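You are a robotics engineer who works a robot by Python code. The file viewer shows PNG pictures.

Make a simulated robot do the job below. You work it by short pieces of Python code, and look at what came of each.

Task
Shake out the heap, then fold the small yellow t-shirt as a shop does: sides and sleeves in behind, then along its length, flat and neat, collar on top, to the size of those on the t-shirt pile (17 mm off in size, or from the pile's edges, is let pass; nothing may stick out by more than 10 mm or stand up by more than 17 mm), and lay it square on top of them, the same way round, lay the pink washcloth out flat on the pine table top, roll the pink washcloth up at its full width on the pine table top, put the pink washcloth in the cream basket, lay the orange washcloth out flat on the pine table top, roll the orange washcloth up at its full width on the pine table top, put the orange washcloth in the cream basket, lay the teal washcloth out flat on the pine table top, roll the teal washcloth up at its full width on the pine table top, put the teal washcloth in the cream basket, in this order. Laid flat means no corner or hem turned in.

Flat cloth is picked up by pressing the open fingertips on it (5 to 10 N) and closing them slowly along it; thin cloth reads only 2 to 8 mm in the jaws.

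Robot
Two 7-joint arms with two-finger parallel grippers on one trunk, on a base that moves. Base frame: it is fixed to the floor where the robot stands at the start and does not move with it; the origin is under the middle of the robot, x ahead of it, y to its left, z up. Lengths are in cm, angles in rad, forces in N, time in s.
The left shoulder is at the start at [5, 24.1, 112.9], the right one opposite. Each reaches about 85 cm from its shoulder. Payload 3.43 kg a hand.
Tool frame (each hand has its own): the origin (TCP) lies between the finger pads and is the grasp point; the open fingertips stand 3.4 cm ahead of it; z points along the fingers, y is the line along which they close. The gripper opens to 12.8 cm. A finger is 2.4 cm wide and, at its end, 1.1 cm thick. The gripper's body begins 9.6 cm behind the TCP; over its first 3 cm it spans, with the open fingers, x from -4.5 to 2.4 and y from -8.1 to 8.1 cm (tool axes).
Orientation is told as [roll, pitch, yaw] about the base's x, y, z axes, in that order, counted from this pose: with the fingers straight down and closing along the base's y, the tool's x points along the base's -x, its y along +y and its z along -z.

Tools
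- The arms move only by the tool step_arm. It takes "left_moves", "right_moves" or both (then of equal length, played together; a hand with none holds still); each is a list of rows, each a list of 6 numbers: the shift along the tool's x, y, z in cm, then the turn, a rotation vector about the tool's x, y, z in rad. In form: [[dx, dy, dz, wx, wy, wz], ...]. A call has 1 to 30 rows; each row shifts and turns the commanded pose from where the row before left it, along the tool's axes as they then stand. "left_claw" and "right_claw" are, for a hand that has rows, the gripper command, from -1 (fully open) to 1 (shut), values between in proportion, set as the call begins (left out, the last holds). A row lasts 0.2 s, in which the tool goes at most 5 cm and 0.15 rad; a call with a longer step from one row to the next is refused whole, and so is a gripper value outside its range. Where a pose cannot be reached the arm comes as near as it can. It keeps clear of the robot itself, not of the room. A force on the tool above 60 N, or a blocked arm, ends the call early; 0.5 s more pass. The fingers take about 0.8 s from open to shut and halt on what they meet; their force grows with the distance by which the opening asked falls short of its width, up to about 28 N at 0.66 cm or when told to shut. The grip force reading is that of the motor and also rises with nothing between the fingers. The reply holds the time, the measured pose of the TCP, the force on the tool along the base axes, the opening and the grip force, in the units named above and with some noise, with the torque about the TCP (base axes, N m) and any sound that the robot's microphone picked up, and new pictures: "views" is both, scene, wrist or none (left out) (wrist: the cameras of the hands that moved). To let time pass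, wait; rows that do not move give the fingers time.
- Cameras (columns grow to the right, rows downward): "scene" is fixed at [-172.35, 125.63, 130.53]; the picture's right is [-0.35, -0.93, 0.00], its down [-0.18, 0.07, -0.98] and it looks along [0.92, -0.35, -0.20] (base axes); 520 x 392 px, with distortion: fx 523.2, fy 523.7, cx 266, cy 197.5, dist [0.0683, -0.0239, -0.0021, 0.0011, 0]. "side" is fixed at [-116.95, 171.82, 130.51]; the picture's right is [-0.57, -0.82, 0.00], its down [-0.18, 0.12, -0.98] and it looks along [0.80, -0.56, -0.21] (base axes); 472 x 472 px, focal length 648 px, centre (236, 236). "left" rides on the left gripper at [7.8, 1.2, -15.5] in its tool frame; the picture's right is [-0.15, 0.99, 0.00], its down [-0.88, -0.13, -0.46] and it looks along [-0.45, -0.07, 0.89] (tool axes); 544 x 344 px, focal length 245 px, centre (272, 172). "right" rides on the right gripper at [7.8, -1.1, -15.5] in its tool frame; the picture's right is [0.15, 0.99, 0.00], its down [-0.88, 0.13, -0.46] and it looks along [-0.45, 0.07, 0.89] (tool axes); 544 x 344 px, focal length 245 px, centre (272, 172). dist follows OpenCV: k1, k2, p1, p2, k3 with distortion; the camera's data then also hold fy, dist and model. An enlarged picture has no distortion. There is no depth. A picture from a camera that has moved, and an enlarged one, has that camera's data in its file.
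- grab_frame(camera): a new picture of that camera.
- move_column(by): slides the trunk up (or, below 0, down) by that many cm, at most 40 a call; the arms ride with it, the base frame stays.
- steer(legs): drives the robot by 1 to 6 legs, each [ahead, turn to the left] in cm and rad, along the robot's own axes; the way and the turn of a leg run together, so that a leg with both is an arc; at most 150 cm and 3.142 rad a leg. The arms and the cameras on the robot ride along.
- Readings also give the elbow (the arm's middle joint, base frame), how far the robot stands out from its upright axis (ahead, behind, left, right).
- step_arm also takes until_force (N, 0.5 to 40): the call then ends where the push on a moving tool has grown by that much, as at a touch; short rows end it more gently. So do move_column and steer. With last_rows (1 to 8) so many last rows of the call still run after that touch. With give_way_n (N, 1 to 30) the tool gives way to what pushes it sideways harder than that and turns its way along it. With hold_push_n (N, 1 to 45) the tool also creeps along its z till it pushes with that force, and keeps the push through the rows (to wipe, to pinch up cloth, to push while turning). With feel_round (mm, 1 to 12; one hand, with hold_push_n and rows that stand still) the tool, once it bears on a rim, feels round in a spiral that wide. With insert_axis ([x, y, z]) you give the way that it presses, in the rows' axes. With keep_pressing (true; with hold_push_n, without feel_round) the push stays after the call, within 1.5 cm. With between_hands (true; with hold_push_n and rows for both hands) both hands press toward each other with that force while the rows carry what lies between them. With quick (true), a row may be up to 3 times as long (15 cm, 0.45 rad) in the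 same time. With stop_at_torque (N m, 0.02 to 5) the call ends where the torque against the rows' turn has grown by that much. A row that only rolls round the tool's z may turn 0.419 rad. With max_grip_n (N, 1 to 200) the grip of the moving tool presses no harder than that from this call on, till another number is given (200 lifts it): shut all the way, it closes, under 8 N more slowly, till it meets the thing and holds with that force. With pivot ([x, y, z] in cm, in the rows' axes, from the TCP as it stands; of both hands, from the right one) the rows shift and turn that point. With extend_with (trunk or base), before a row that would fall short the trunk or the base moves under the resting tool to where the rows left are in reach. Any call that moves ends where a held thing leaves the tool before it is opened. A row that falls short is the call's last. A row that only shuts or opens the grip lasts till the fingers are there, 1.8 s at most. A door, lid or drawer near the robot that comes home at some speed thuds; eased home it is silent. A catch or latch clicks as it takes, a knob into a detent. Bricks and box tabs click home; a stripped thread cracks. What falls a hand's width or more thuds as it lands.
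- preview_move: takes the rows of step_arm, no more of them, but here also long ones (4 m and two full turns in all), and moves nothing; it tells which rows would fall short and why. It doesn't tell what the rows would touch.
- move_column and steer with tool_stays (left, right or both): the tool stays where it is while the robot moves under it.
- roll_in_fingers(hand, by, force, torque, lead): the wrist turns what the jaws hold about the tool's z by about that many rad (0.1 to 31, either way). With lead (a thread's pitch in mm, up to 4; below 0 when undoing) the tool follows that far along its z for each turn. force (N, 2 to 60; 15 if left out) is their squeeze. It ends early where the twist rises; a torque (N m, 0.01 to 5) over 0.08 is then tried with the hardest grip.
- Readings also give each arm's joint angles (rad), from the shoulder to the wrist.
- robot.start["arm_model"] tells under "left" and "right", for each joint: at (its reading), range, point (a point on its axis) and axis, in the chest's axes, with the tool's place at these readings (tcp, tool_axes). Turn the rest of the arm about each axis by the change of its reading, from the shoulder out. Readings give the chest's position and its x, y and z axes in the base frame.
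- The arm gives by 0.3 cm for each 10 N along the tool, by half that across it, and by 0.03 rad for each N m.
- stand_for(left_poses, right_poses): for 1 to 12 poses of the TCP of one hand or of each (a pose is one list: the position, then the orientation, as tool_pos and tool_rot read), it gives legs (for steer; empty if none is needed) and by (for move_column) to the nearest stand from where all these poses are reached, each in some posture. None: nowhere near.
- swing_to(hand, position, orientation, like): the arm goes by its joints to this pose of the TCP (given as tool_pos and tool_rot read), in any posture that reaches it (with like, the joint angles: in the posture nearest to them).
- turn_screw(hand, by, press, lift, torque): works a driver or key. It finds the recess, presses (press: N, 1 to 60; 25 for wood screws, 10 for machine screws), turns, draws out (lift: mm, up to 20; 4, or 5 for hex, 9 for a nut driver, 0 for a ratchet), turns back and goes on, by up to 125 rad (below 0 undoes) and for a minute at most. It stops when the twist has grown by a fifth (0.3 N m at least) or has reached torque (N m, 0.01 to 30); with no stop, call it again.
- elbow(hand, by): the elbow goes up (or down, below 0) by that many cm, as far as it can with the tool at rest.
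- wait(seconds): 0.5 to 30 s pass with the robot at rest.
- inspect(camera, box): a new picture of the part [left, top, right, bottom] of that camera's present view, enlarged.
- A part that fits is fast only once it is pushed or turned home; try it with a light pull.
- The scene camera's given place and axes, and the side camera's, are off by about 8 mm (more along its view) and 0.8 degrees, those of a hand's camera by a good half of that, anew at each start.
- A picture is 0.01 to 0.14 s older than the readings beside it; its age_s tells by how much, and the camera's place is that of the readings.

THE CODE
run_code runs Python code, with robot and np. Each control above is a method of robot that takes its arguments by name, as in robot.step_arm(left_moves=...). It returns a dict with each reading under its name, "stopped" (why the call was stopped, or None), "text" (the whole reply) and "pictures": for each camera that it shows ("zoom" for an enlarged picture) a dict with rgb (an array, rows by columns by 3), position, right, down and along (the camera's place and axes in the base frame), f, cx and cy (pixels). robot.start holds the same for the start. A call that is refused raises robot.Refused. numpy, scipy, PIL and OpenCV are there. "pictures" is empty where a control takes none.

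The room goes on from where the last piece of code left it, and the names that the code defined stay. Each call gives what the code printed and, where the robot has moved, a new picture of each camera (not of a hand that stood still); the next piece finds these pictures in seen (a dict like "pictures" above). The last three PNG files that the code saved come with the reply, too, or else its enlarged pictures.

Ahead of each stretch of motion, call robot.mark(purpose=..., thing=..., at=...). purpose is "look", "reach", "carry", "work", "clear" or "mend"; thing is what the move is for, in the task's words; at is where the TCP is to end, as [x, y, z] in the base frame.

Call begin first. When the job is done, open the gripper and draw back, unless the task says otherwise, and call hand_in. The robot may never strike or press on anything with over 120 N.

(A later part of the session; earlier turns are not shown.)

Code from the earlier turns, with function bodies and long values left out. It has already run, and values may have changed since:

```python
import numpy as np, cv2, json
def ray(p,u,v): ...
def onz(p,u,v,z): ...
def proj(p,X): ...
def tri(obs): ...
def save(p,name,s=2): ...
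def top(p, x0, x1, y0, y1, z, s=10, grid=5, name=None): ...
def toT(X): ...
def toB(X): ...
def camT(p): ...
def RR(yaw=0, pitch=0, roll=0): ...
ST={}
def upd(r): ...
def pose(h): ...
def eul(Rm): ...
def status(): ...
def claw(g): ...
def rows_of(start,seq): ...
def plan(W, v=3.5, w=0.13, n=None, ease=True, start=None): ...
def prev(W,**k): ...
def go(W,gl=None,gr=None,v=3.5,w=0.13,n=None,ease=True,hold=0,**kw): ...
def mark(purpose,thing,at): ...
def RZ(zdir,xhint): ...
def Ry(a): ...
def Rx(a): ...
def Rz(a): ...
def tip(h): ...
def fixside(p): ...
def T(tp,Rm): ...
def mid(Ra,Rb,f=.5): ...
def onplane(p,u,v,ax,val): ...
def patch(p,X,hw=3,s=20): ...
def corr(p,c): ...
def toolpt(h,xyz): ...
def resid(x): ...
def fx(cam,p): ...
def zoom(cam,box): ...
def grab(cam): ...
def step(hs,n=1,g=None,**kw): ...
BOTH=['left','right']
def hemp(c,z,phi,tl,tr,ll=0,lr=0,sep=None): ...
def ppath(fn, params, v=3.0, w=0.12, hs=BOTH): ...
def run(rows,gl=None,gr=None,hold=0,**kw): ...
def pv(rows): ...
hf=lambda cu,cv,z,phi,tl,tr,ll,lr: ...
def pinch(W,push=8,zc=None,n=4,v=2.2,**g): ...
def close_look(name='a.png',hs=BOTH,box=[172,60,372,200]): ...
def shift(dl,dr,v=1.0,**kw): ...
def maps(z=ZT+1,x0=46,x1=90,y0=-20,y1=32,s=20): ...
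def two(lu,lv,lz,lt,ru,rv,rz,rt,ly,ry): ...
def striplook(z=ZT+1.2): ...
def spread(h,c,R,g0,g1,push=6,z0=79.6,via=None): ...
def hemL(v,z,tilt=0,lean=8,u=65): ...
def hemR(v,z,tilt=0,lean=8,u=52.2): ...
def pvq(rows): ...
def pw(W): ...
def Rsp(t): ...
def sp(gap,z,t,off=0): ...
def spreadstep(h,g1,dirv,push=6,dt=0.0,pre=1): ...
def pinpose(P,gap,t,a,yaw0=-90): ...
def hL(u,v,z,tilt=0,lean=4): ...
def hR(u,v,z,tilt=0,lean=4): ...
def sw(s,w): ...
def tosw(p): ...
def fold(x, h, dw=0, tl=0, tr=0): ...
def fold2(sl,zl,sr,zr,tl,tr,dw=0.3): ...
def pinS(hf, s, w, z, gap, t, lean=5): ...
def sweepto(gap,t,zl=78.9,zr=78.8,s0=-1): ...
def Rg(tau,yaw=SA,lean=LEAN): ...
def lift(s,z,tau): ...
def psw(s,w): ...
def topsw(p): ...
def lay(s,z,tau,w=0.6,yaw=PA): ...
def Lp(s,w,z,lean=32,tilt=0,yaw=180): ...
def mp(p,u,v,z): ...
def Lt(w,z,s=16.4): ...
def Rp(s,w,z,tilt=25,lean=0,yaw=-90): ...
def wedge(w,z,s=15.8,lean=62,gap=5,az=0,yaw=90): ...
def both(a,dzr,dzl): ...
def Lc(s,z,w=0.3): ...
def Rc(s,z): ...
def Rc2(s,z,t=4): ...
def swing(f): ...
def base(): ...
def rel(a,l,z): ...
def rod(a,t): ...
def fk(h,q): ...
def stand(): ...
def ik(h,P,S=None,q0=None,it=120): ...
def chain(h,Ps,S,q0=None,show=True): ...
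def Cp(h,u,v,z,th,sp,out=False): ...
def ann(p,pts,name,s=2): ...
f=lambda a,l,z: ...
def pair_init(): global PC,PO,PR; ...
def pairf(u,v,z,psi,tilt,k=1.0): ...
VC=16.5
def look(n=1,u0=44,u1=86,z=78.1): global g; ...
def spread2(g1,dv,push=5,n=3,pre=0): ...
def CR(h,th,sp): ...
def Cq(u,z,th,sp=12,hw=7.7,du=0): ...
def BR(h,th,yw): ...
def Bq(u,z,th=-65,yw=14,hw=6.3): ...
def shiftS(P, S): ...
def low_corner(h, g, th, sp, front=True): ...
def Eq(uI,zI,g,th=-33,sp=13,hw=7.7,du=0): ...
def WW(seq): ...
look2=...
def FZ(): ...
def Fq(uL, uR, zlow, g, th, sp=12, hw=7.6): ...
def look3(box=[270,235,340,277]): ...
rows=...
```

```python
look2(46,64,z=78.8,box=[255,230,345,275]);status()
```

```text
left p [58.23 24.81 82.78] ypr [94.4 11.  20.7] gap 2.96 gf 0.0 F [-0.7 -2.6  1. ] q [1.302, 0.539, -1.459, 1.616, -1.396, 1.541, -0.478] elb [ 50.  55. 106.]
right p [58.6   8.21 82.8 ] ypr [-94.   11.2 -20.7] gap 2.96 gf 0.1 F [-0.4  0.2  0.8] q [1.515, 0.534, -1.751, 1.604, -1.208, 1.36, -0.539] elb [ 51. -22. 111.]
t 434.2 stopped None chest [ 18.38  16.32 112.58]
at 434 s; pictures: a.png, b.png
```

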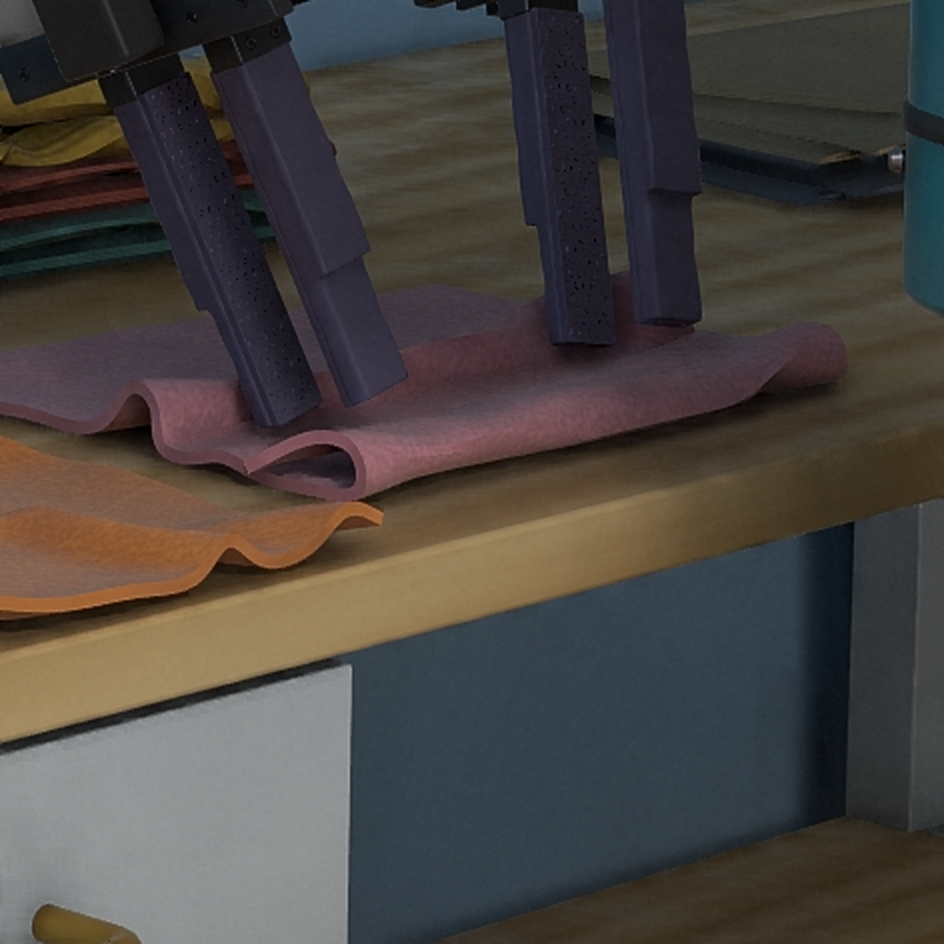

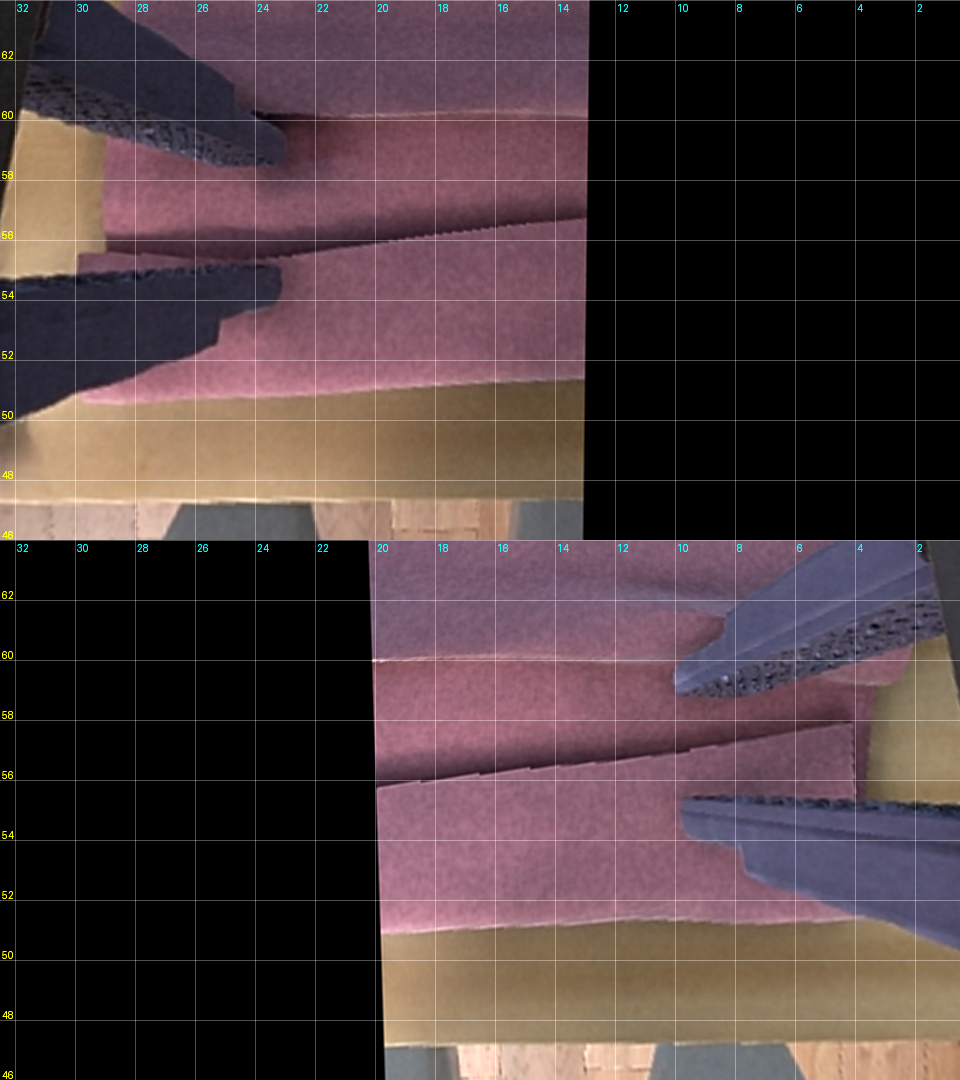

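```python
def Gq(uL,uR,z,th,sp=11,hw=7.6):
    return {h:T([u,VC+sg*hw,z],CR(h,th,sp)) for h,sg,u in [('left',1,uL),('right',-1,uR)]}
mark('mend','pink washcloth',[52,16.5,82.3])
run(plan(WW([Gq(56.6,57,81.6,16,12)]),n=2,ease=False))
rows=plan(WW([Gq(53.5,54,81.8,2),Gq(51.6,52.5,80.6,-6),Gq(51.55,52.45,78.98,-6)]),v=1.3,w=0.12);print(pvq(rows));run(rows,gl=4.2,gr=6.4,hold=1);print(FZ())
step(BOTH,5,g=0,max_grip_n=7);print(FZ(),[ST[h+'_finger_gap'] for h in BOTH],[ST[h+'_gripper_force'] for h in BOTH])
look3([262,233,337,277])
```

```text
OK
[1.2, 0.8]
[1.3, 2.2] [0.88, 0.59] [9.0, 9.7]
at 442 s; pictures: scene, right, left, side, a.png, b.png
```

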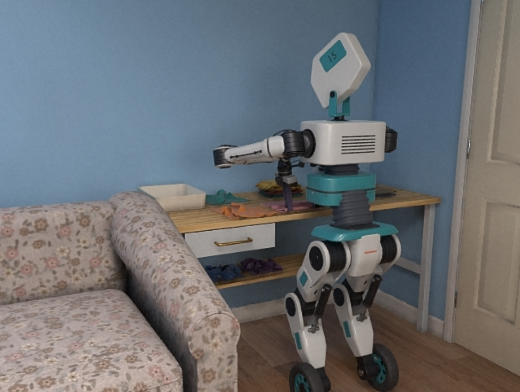

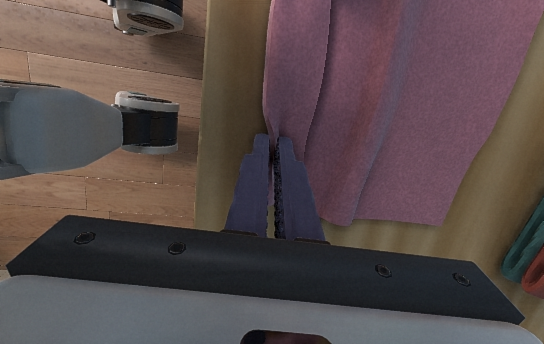

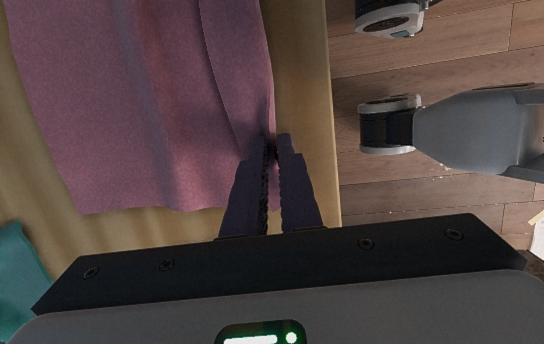

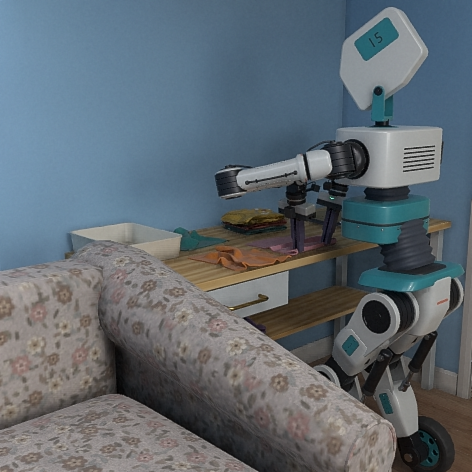

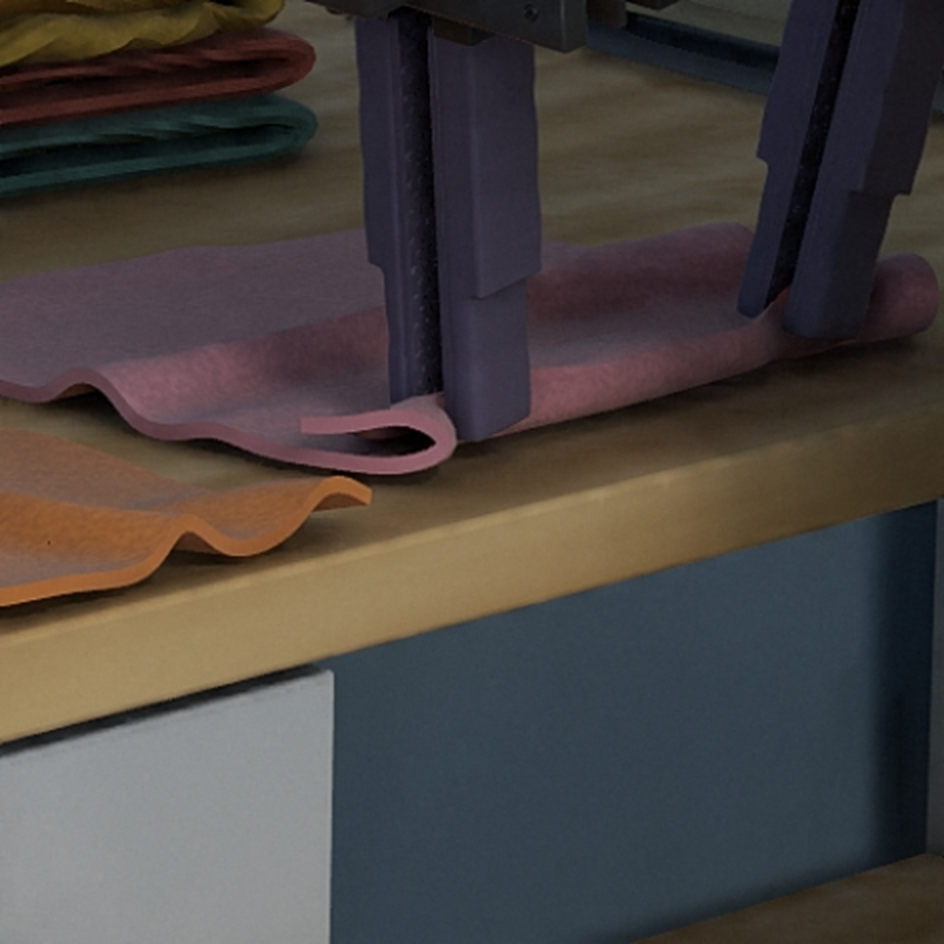

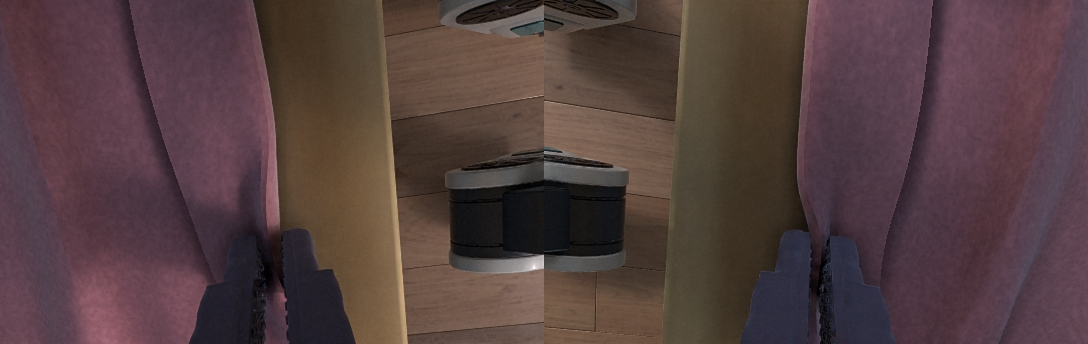

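```python
rows=ppath(Gq,[[51.55,52.45,78.98,-6,11,7.6],[50.9,51.4,80.8,8,14,7.7],[50.9,51.2,81.9,30,18,7.8],[51.6,51.9,81.9,52,22,7.85]],v=1.0,w=0.13);print(pvq(rows));run(rows,hold=1,max_grip_n=15);print(FZ(),[ST[h+'_finger_gap'] for h in BOTH])
look3([262,230,342,277])
```

```text
OK
[3.6, 1.4] [0.48, 0.5]
at 445 s; pictures: scene, right, left, side, a.png, b.png
```

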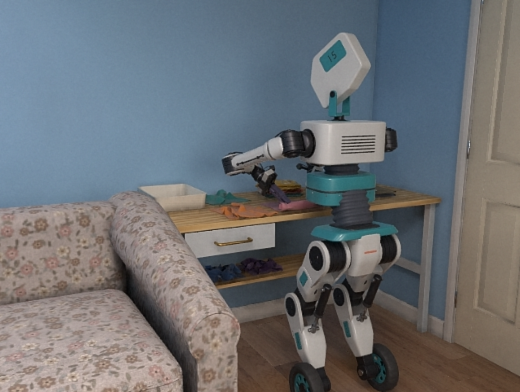

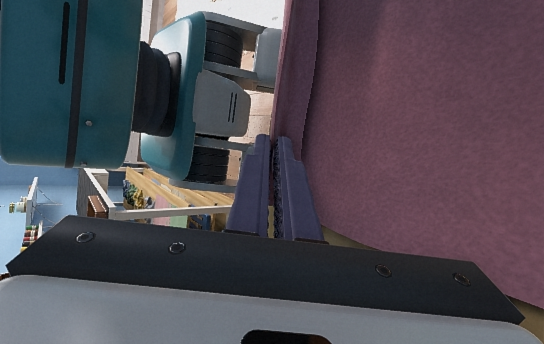

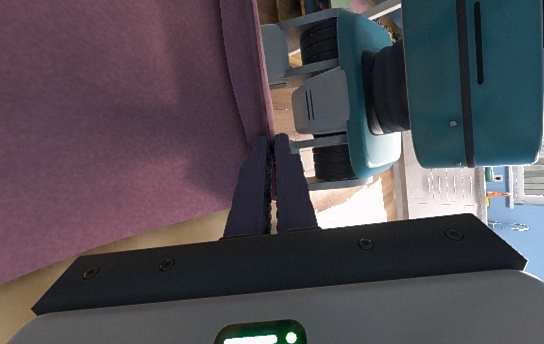

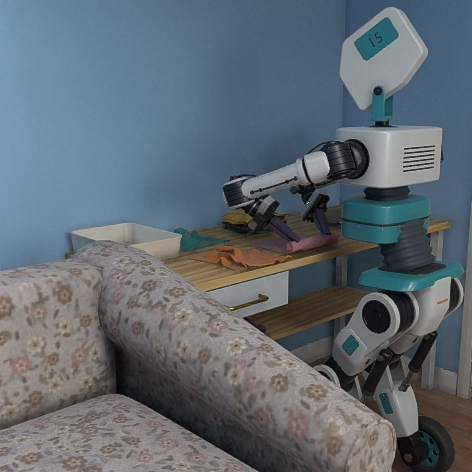

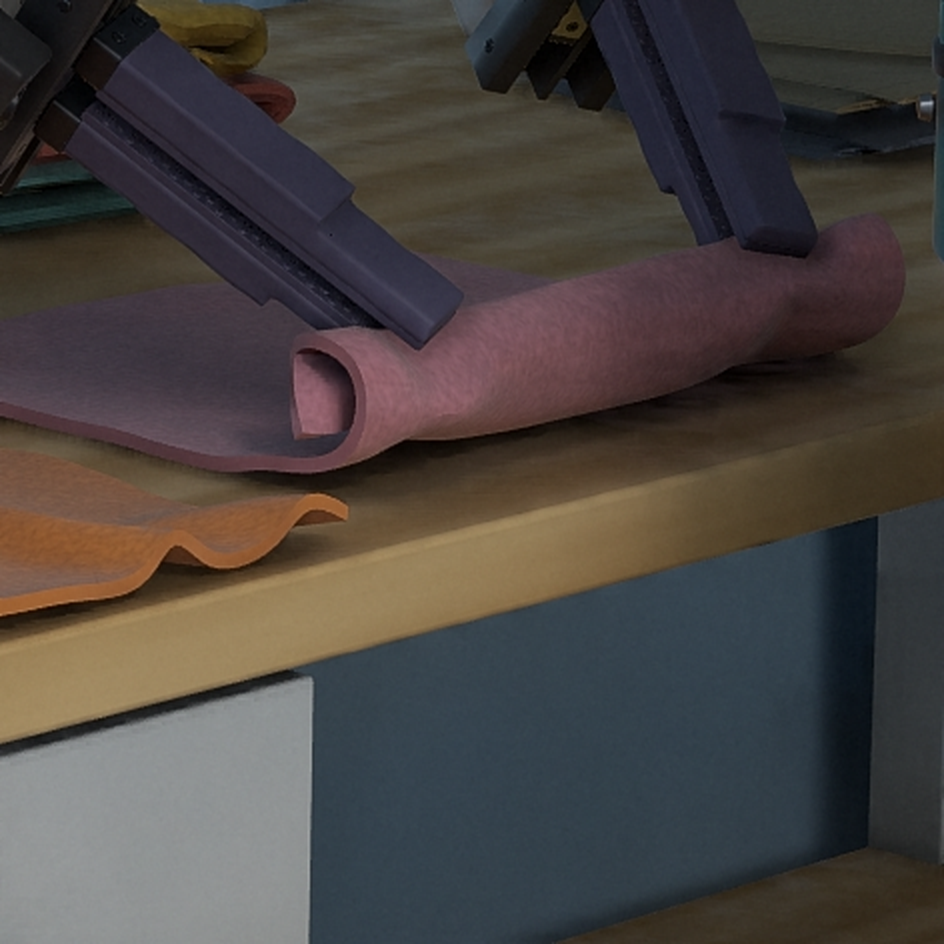

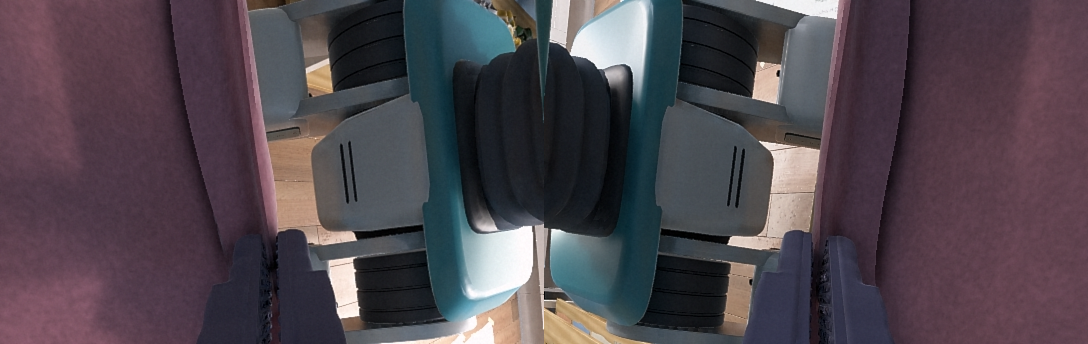

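```python
mark('work','pink washcloth',[55.3,16.5,82.6])
rows=ppath(Gq,[[51.6,51.9,81.9,52,22,7.85],[53.0,53.3,81.0,52,22,7.8],[54.2,54.5,80.2,42,19,7.8],[54.9,55.2,79.5,10,12,7.7]],v=0.9,w=0.13);print(pvq(rows));run(rows,hold=1);print(FZ(),[ST[h+'_finger_gap'] for h in BOTH])
look3([252,230,337,277])
```

```text
OK
[6.3, 4.4] [0.48, 0.53]
at 447 s; pictures: scene, right, left, side, a.png, b.png
```

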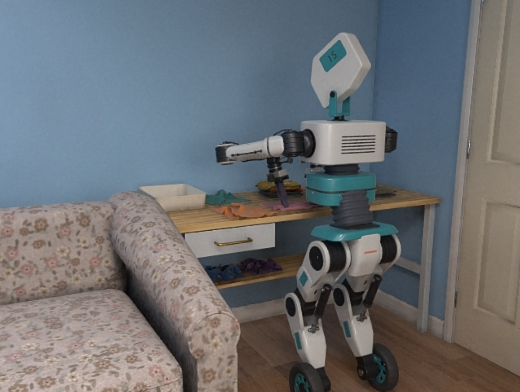

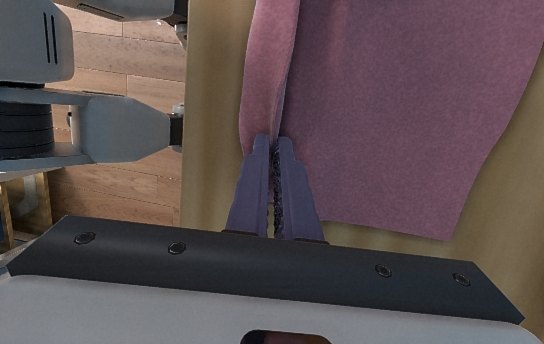

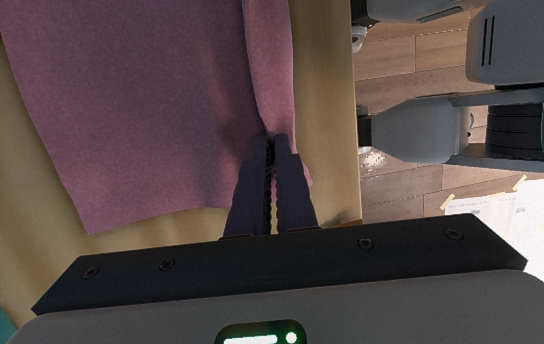

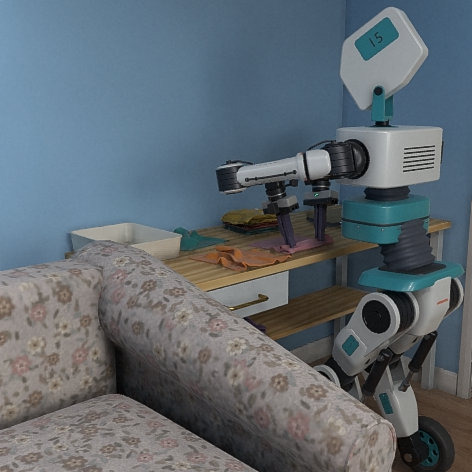

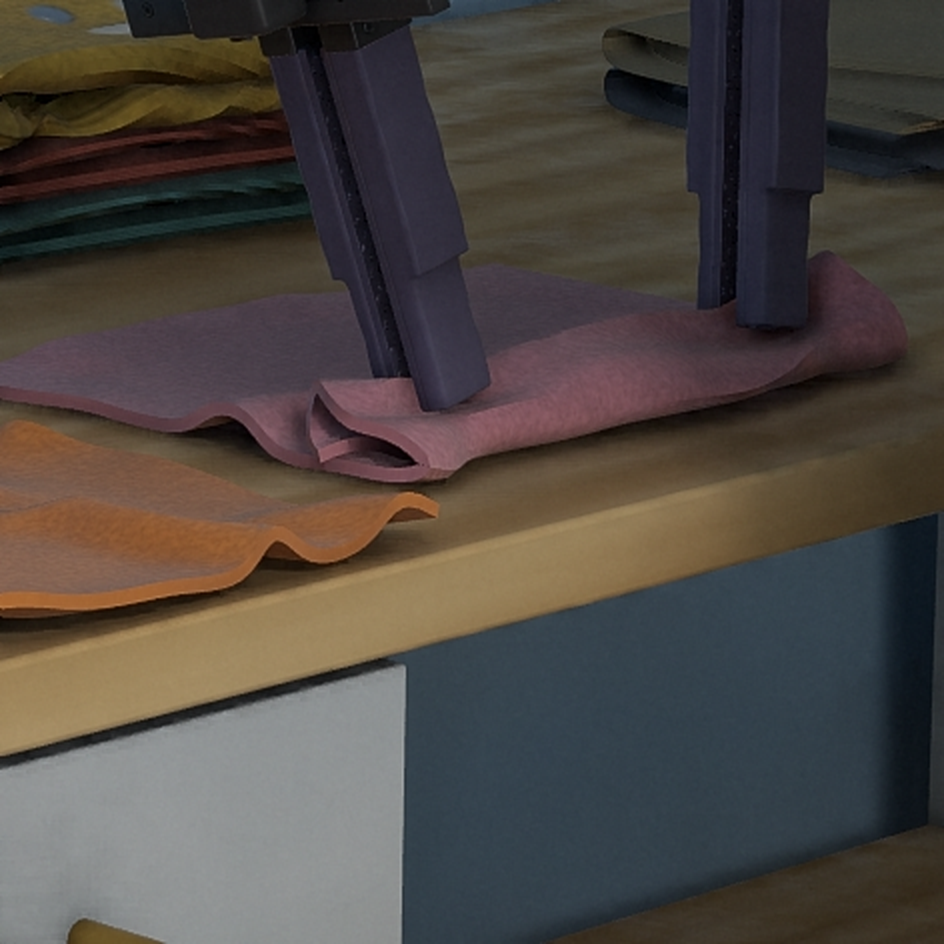

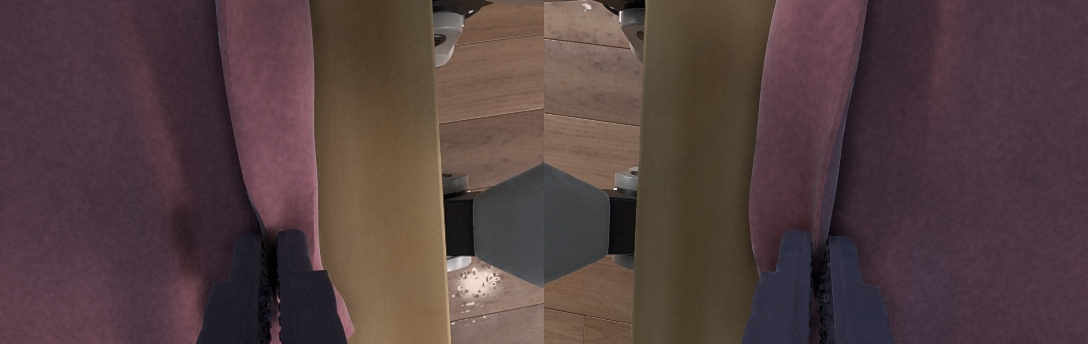

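```python
run(plan(WW([Gq(55.7,56.0,79.75,2,11,7.7)]),n=2,ease=False),gl=2.2,gr=2.2,max_grip_n=200)
save(zoom('side',[252,230,337,277]),'c.png',1)
run(plan(WW([Gq(57.2,57.5,79.95,-4,11,7.6),Gq(58.9,59.2,79.95,-6,11,7.6)]),v=0.8),gl=3.2,gr=3.2);print(FZ())
look3([245,228,335,277])
```

```text
[0.2, -0.4]
at 450 s; pictures: scene, right, left, side, c.png, a.png, b.png
```

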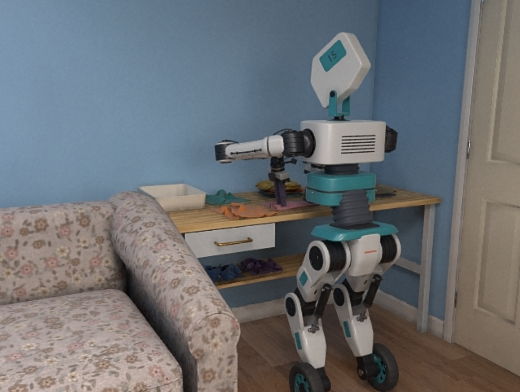

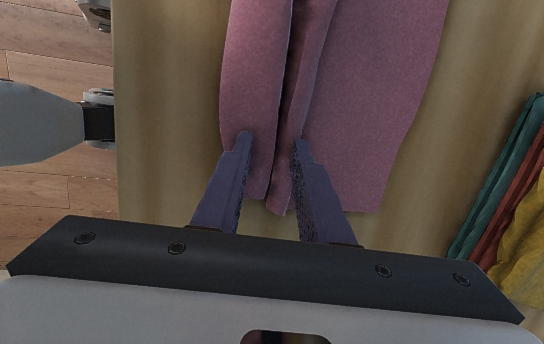

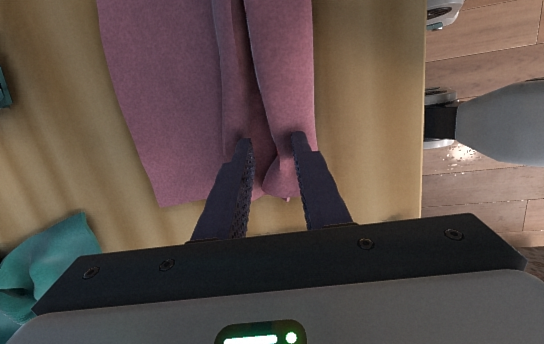

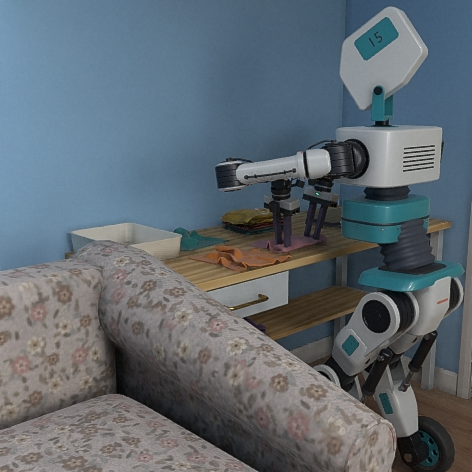

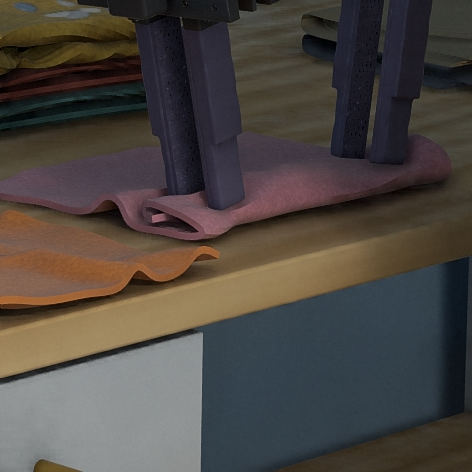

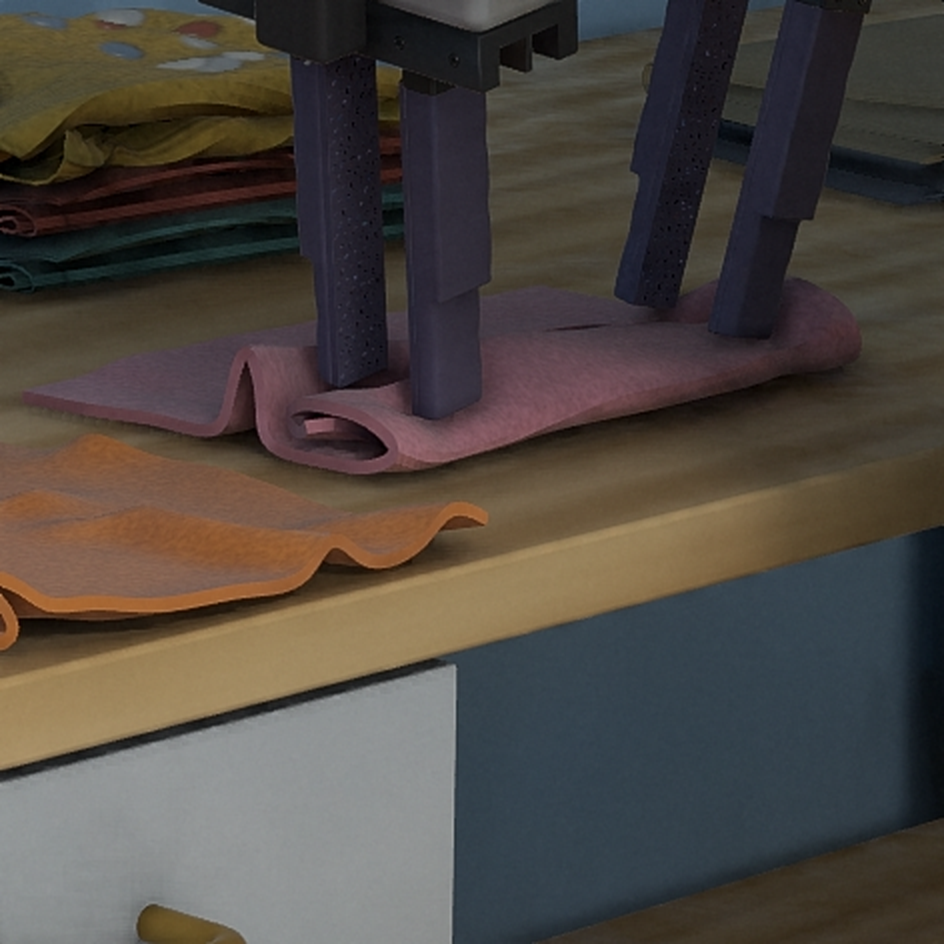

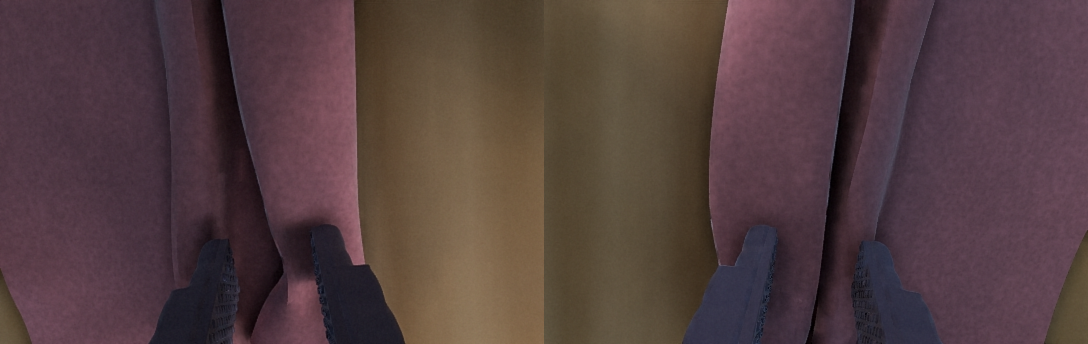

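```python
look2(50,72,z=79.0,box=[245,228,335,277])
```

```text
at 450 s; pictures: a.png, b.png
```

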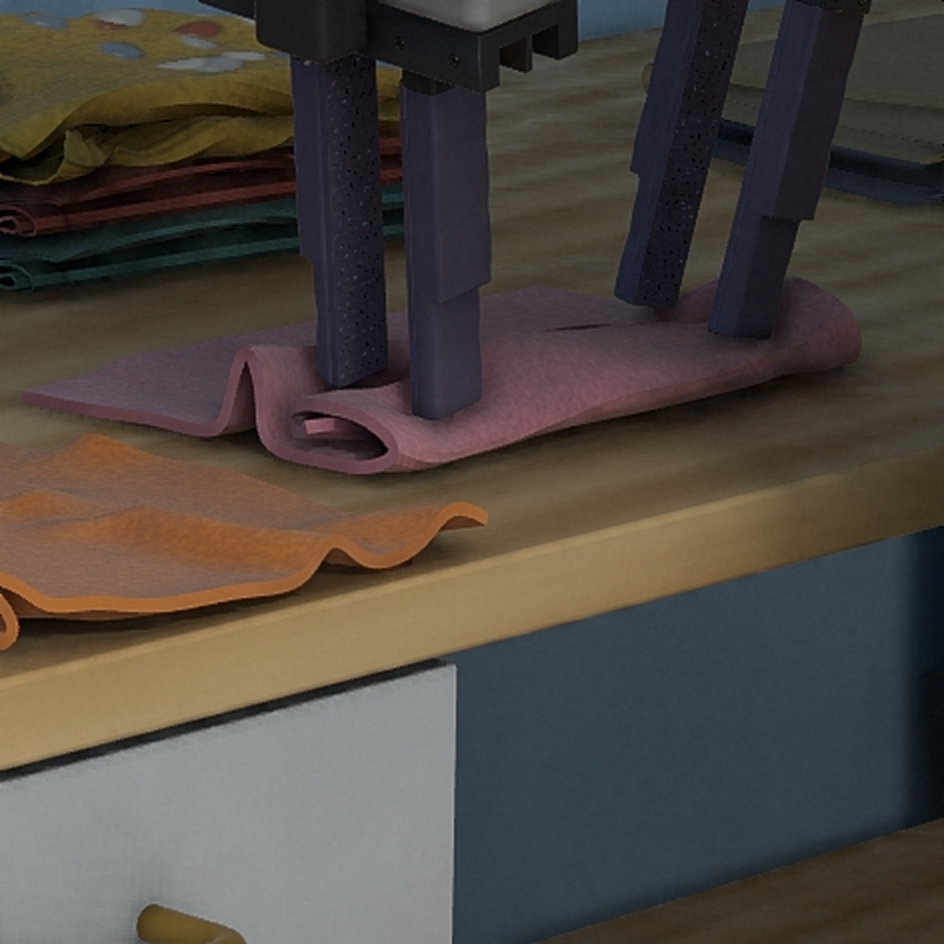

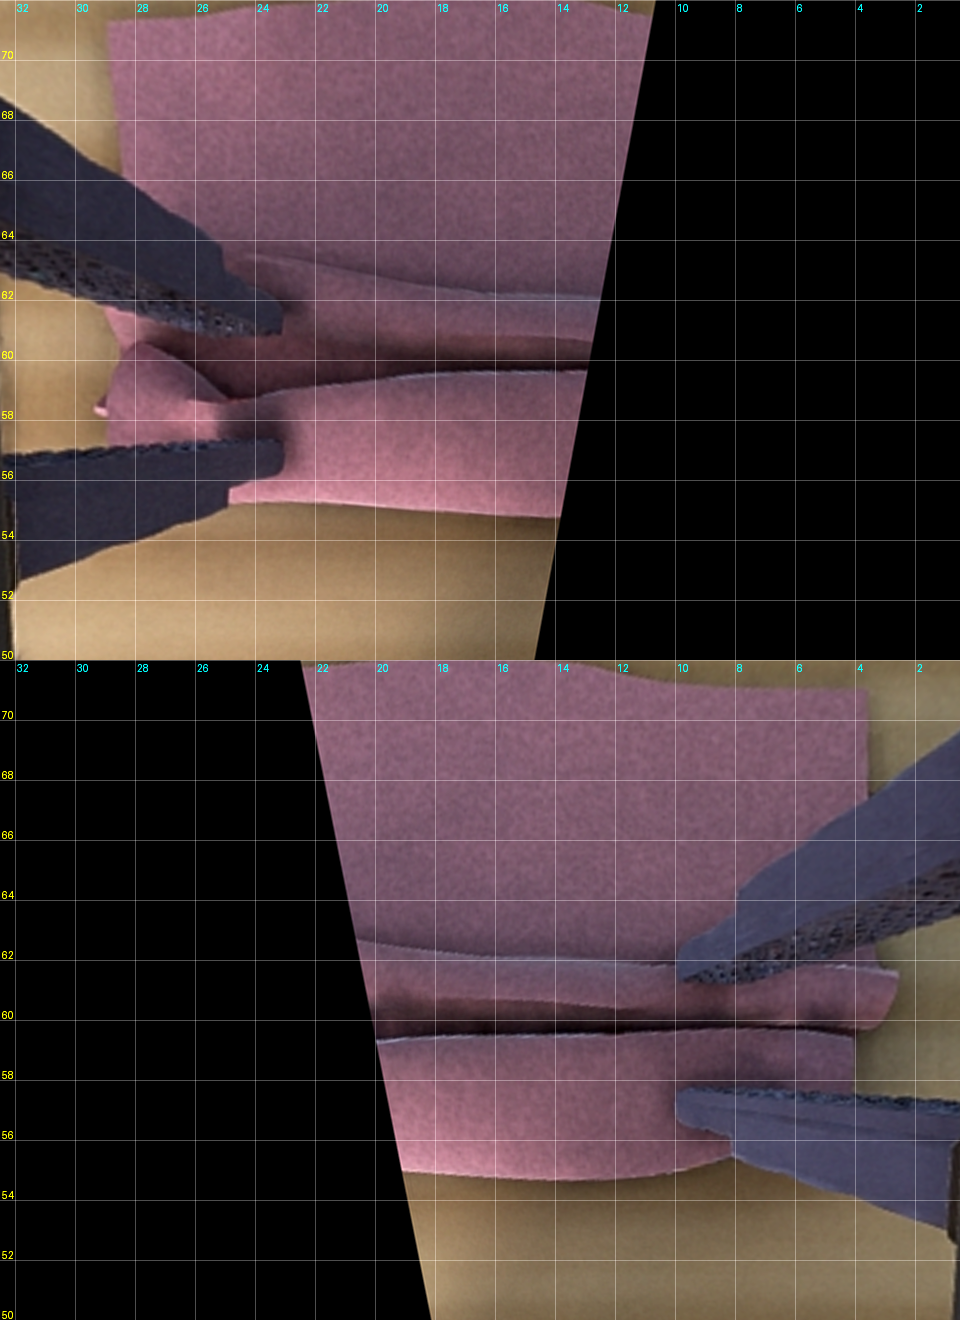

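```python
SP,HW=16,6.4
def pgrip(uL,uR,gL,gR,zc,th=-10,zup=82.0):
    c=[tip(h) for h in BOTH];t0=np.degrees(np.arcsin(-pose('left')[1][0,2]))
    rows=plan(WW([Gq(c[0][0]-0.2,c[1][0]-0.2,max(zup-0.5,c[0][2]),t0,13,HW+.9),Gq(uL,uR,zup,th,SP,HW),Gq(uL,uR,zc,th,SP,HW)]),v=1.4,w=0.13)
    assert pvq(rows)=='OK',pvq(rows)
    run(rows,gl=gL,gr=gR,max_grip_n=200);f=FZ()
    step(BOTH,4,g=0,max_grip_n=7);print('down',f,'shut',FZ(),[ST[h+'_finger_gap'] for h in BOTH])
mark('work','pink washcloth',[55.5,16.5,84])
pgrip(55.5,55.6,4.6,5.6,79.33)
save(zoom('side',[250,228,335,277]),'c.png',1)
rows=ppath(Gq,[[55.5,55.6,79.33,-10,SP,HW],[54.3,54.3,80.8,6,18,HW+.1],[54.0,54.0,81.6,30,21,HW+.15],[54.7,54.7,81.6,50,23,HW+.2]],v=1.0,w=0.14);print(pvq(rows));run(rows,hold=1,max_grip_n=10);print(FZ(),[ST[h+'_finger_gap'] for h in BOTH])
look3([250,228,335,277])
```

```text
down [3.4, 1.8] shut [2.2, 3.5] [0.5, 0.86]
OK
[3.2, 1.9] [0.4, 0.76]
at 460 s; pictures: scene, right, left, side, c.png, a.png, b.png
```

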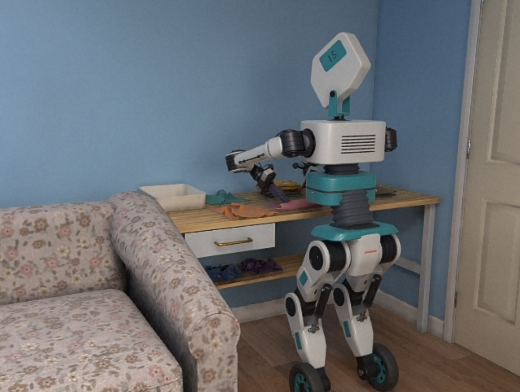

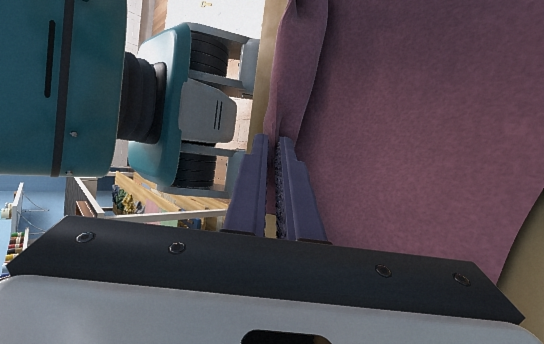

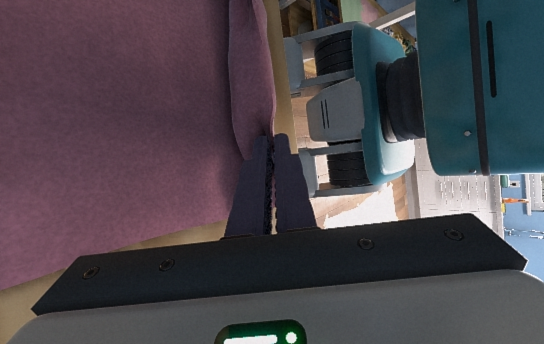

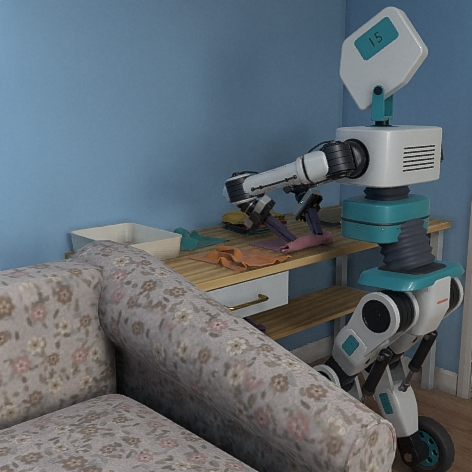

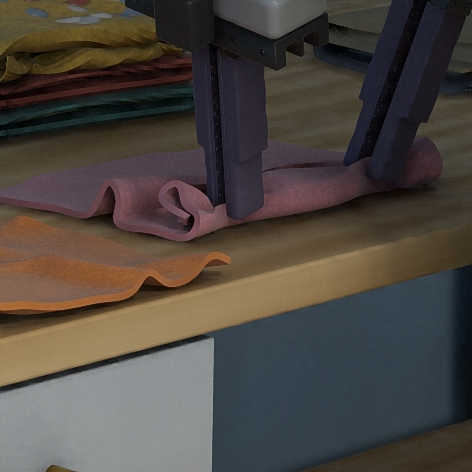

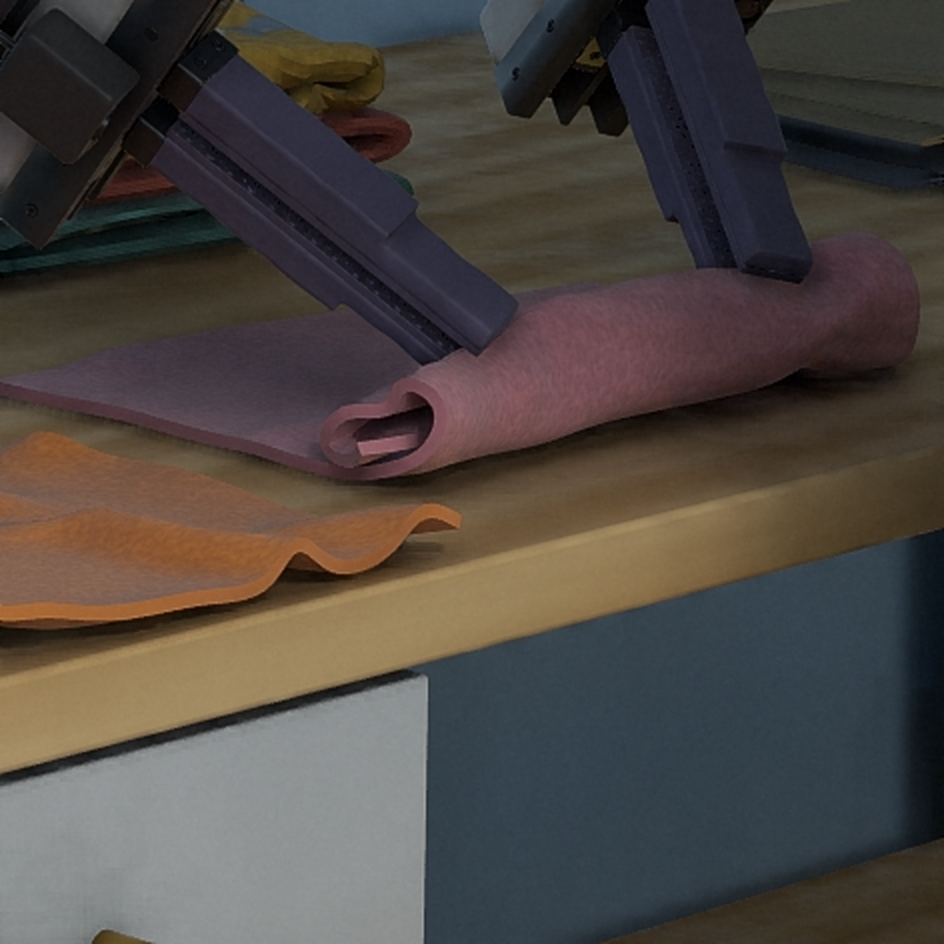

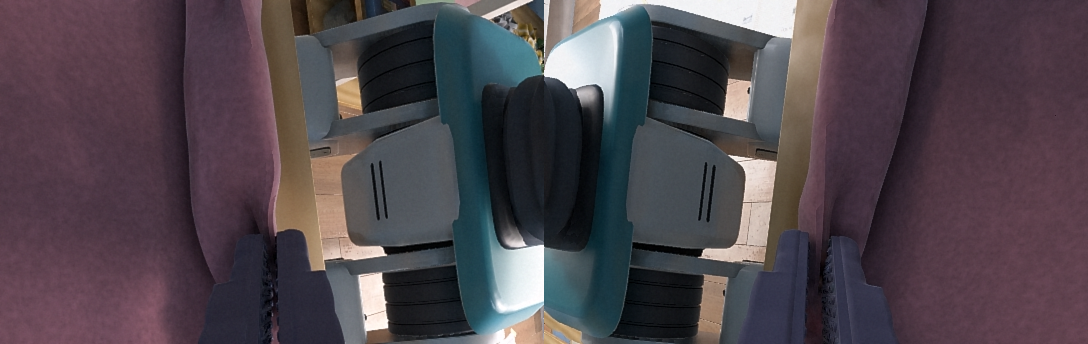

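```python
rows=plan(WW([Gq(55.2,55.2,82.6,52,23,HW+.25),Gq(56.6,56.6,82.9,54,23,HW+.25)]),v=0.9,w=0.14);print(pvq(rows));run(rows,hold=1);print(FZ(),[ST[h+'_finger_gap'] for h in BOTH])
look3([250,228,335,277])
```

```text
OK
[2.6, 1.8] [0.4, 0.76]
at 461 s; pictures: scene, right, left, side, a.png, b.png
```

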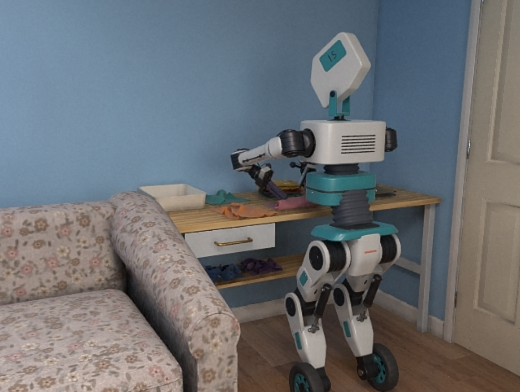

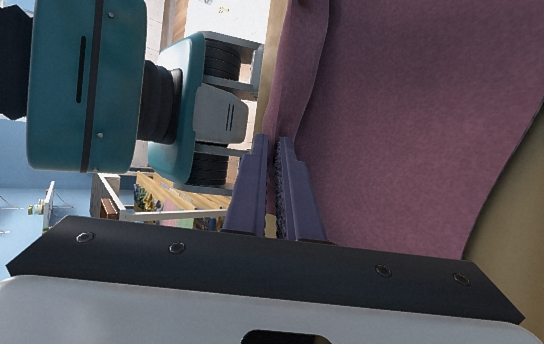

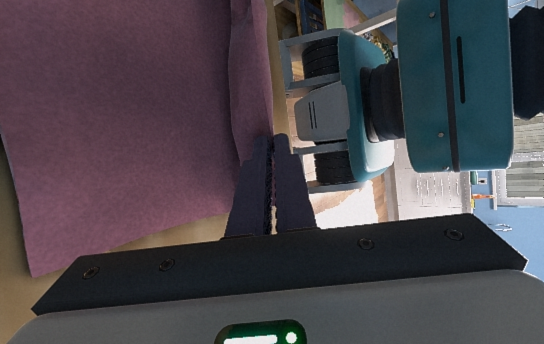

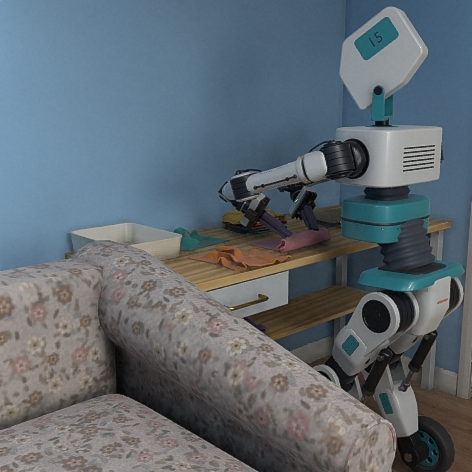

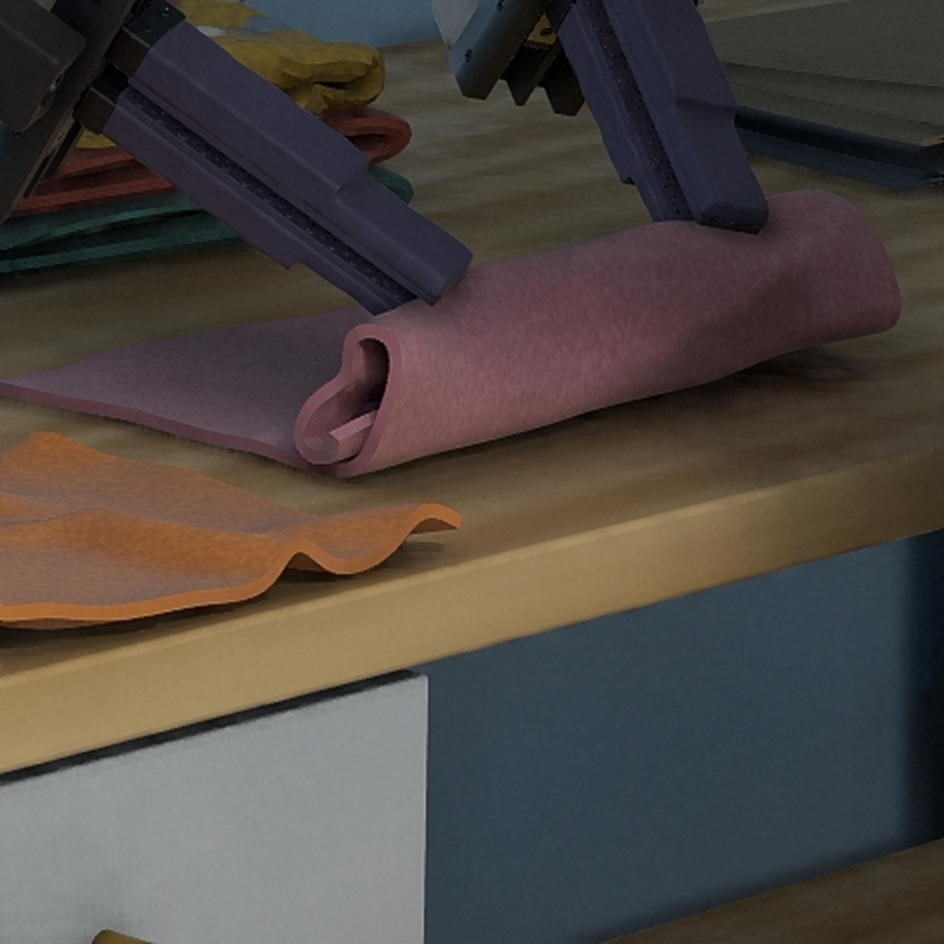

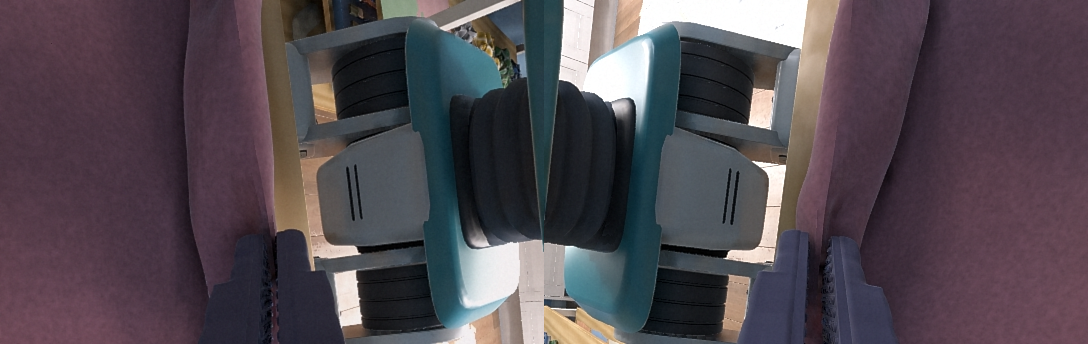

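```python
rows=ppath(Gq,[[56.6,56.6,82.9,54,23,HW+.25],[58.6,58.6,82.4,50,22,HW+.2],[60.3,60.3,81.3,36,19,HW+.1],[61.1,61.1,80.4,10,SP,HW]],v=1.0,w=0.13);print(pvq(rows));run(rows);print(FZ(),[ST[h+'_finger_gap'] for h in BOTH])
save(zoom('side',[245,226,330,275]),'c.png',1)
run(plan(WW([Gq(61.9,61.9,80.75,4,SP,HW)]),n=2,ease=False),gl=2.6,gr=2.6,max_grip_n=200)
run(plan(WW([Gq(61.6,61.6,82.6,-2,SP,HW),Gq(59.5,59.5,83,-10,SP,HW)]),v=1.4),gl=4.8,gr=4.8)
look2(52,74,z=79.3,box=[245,226,330,275])
```

```text
OK
[0.9, 2.9] [0.4, 0.67]
at 466 s; pictures: scene, right, left, side, c.png, a.png, b.png
```

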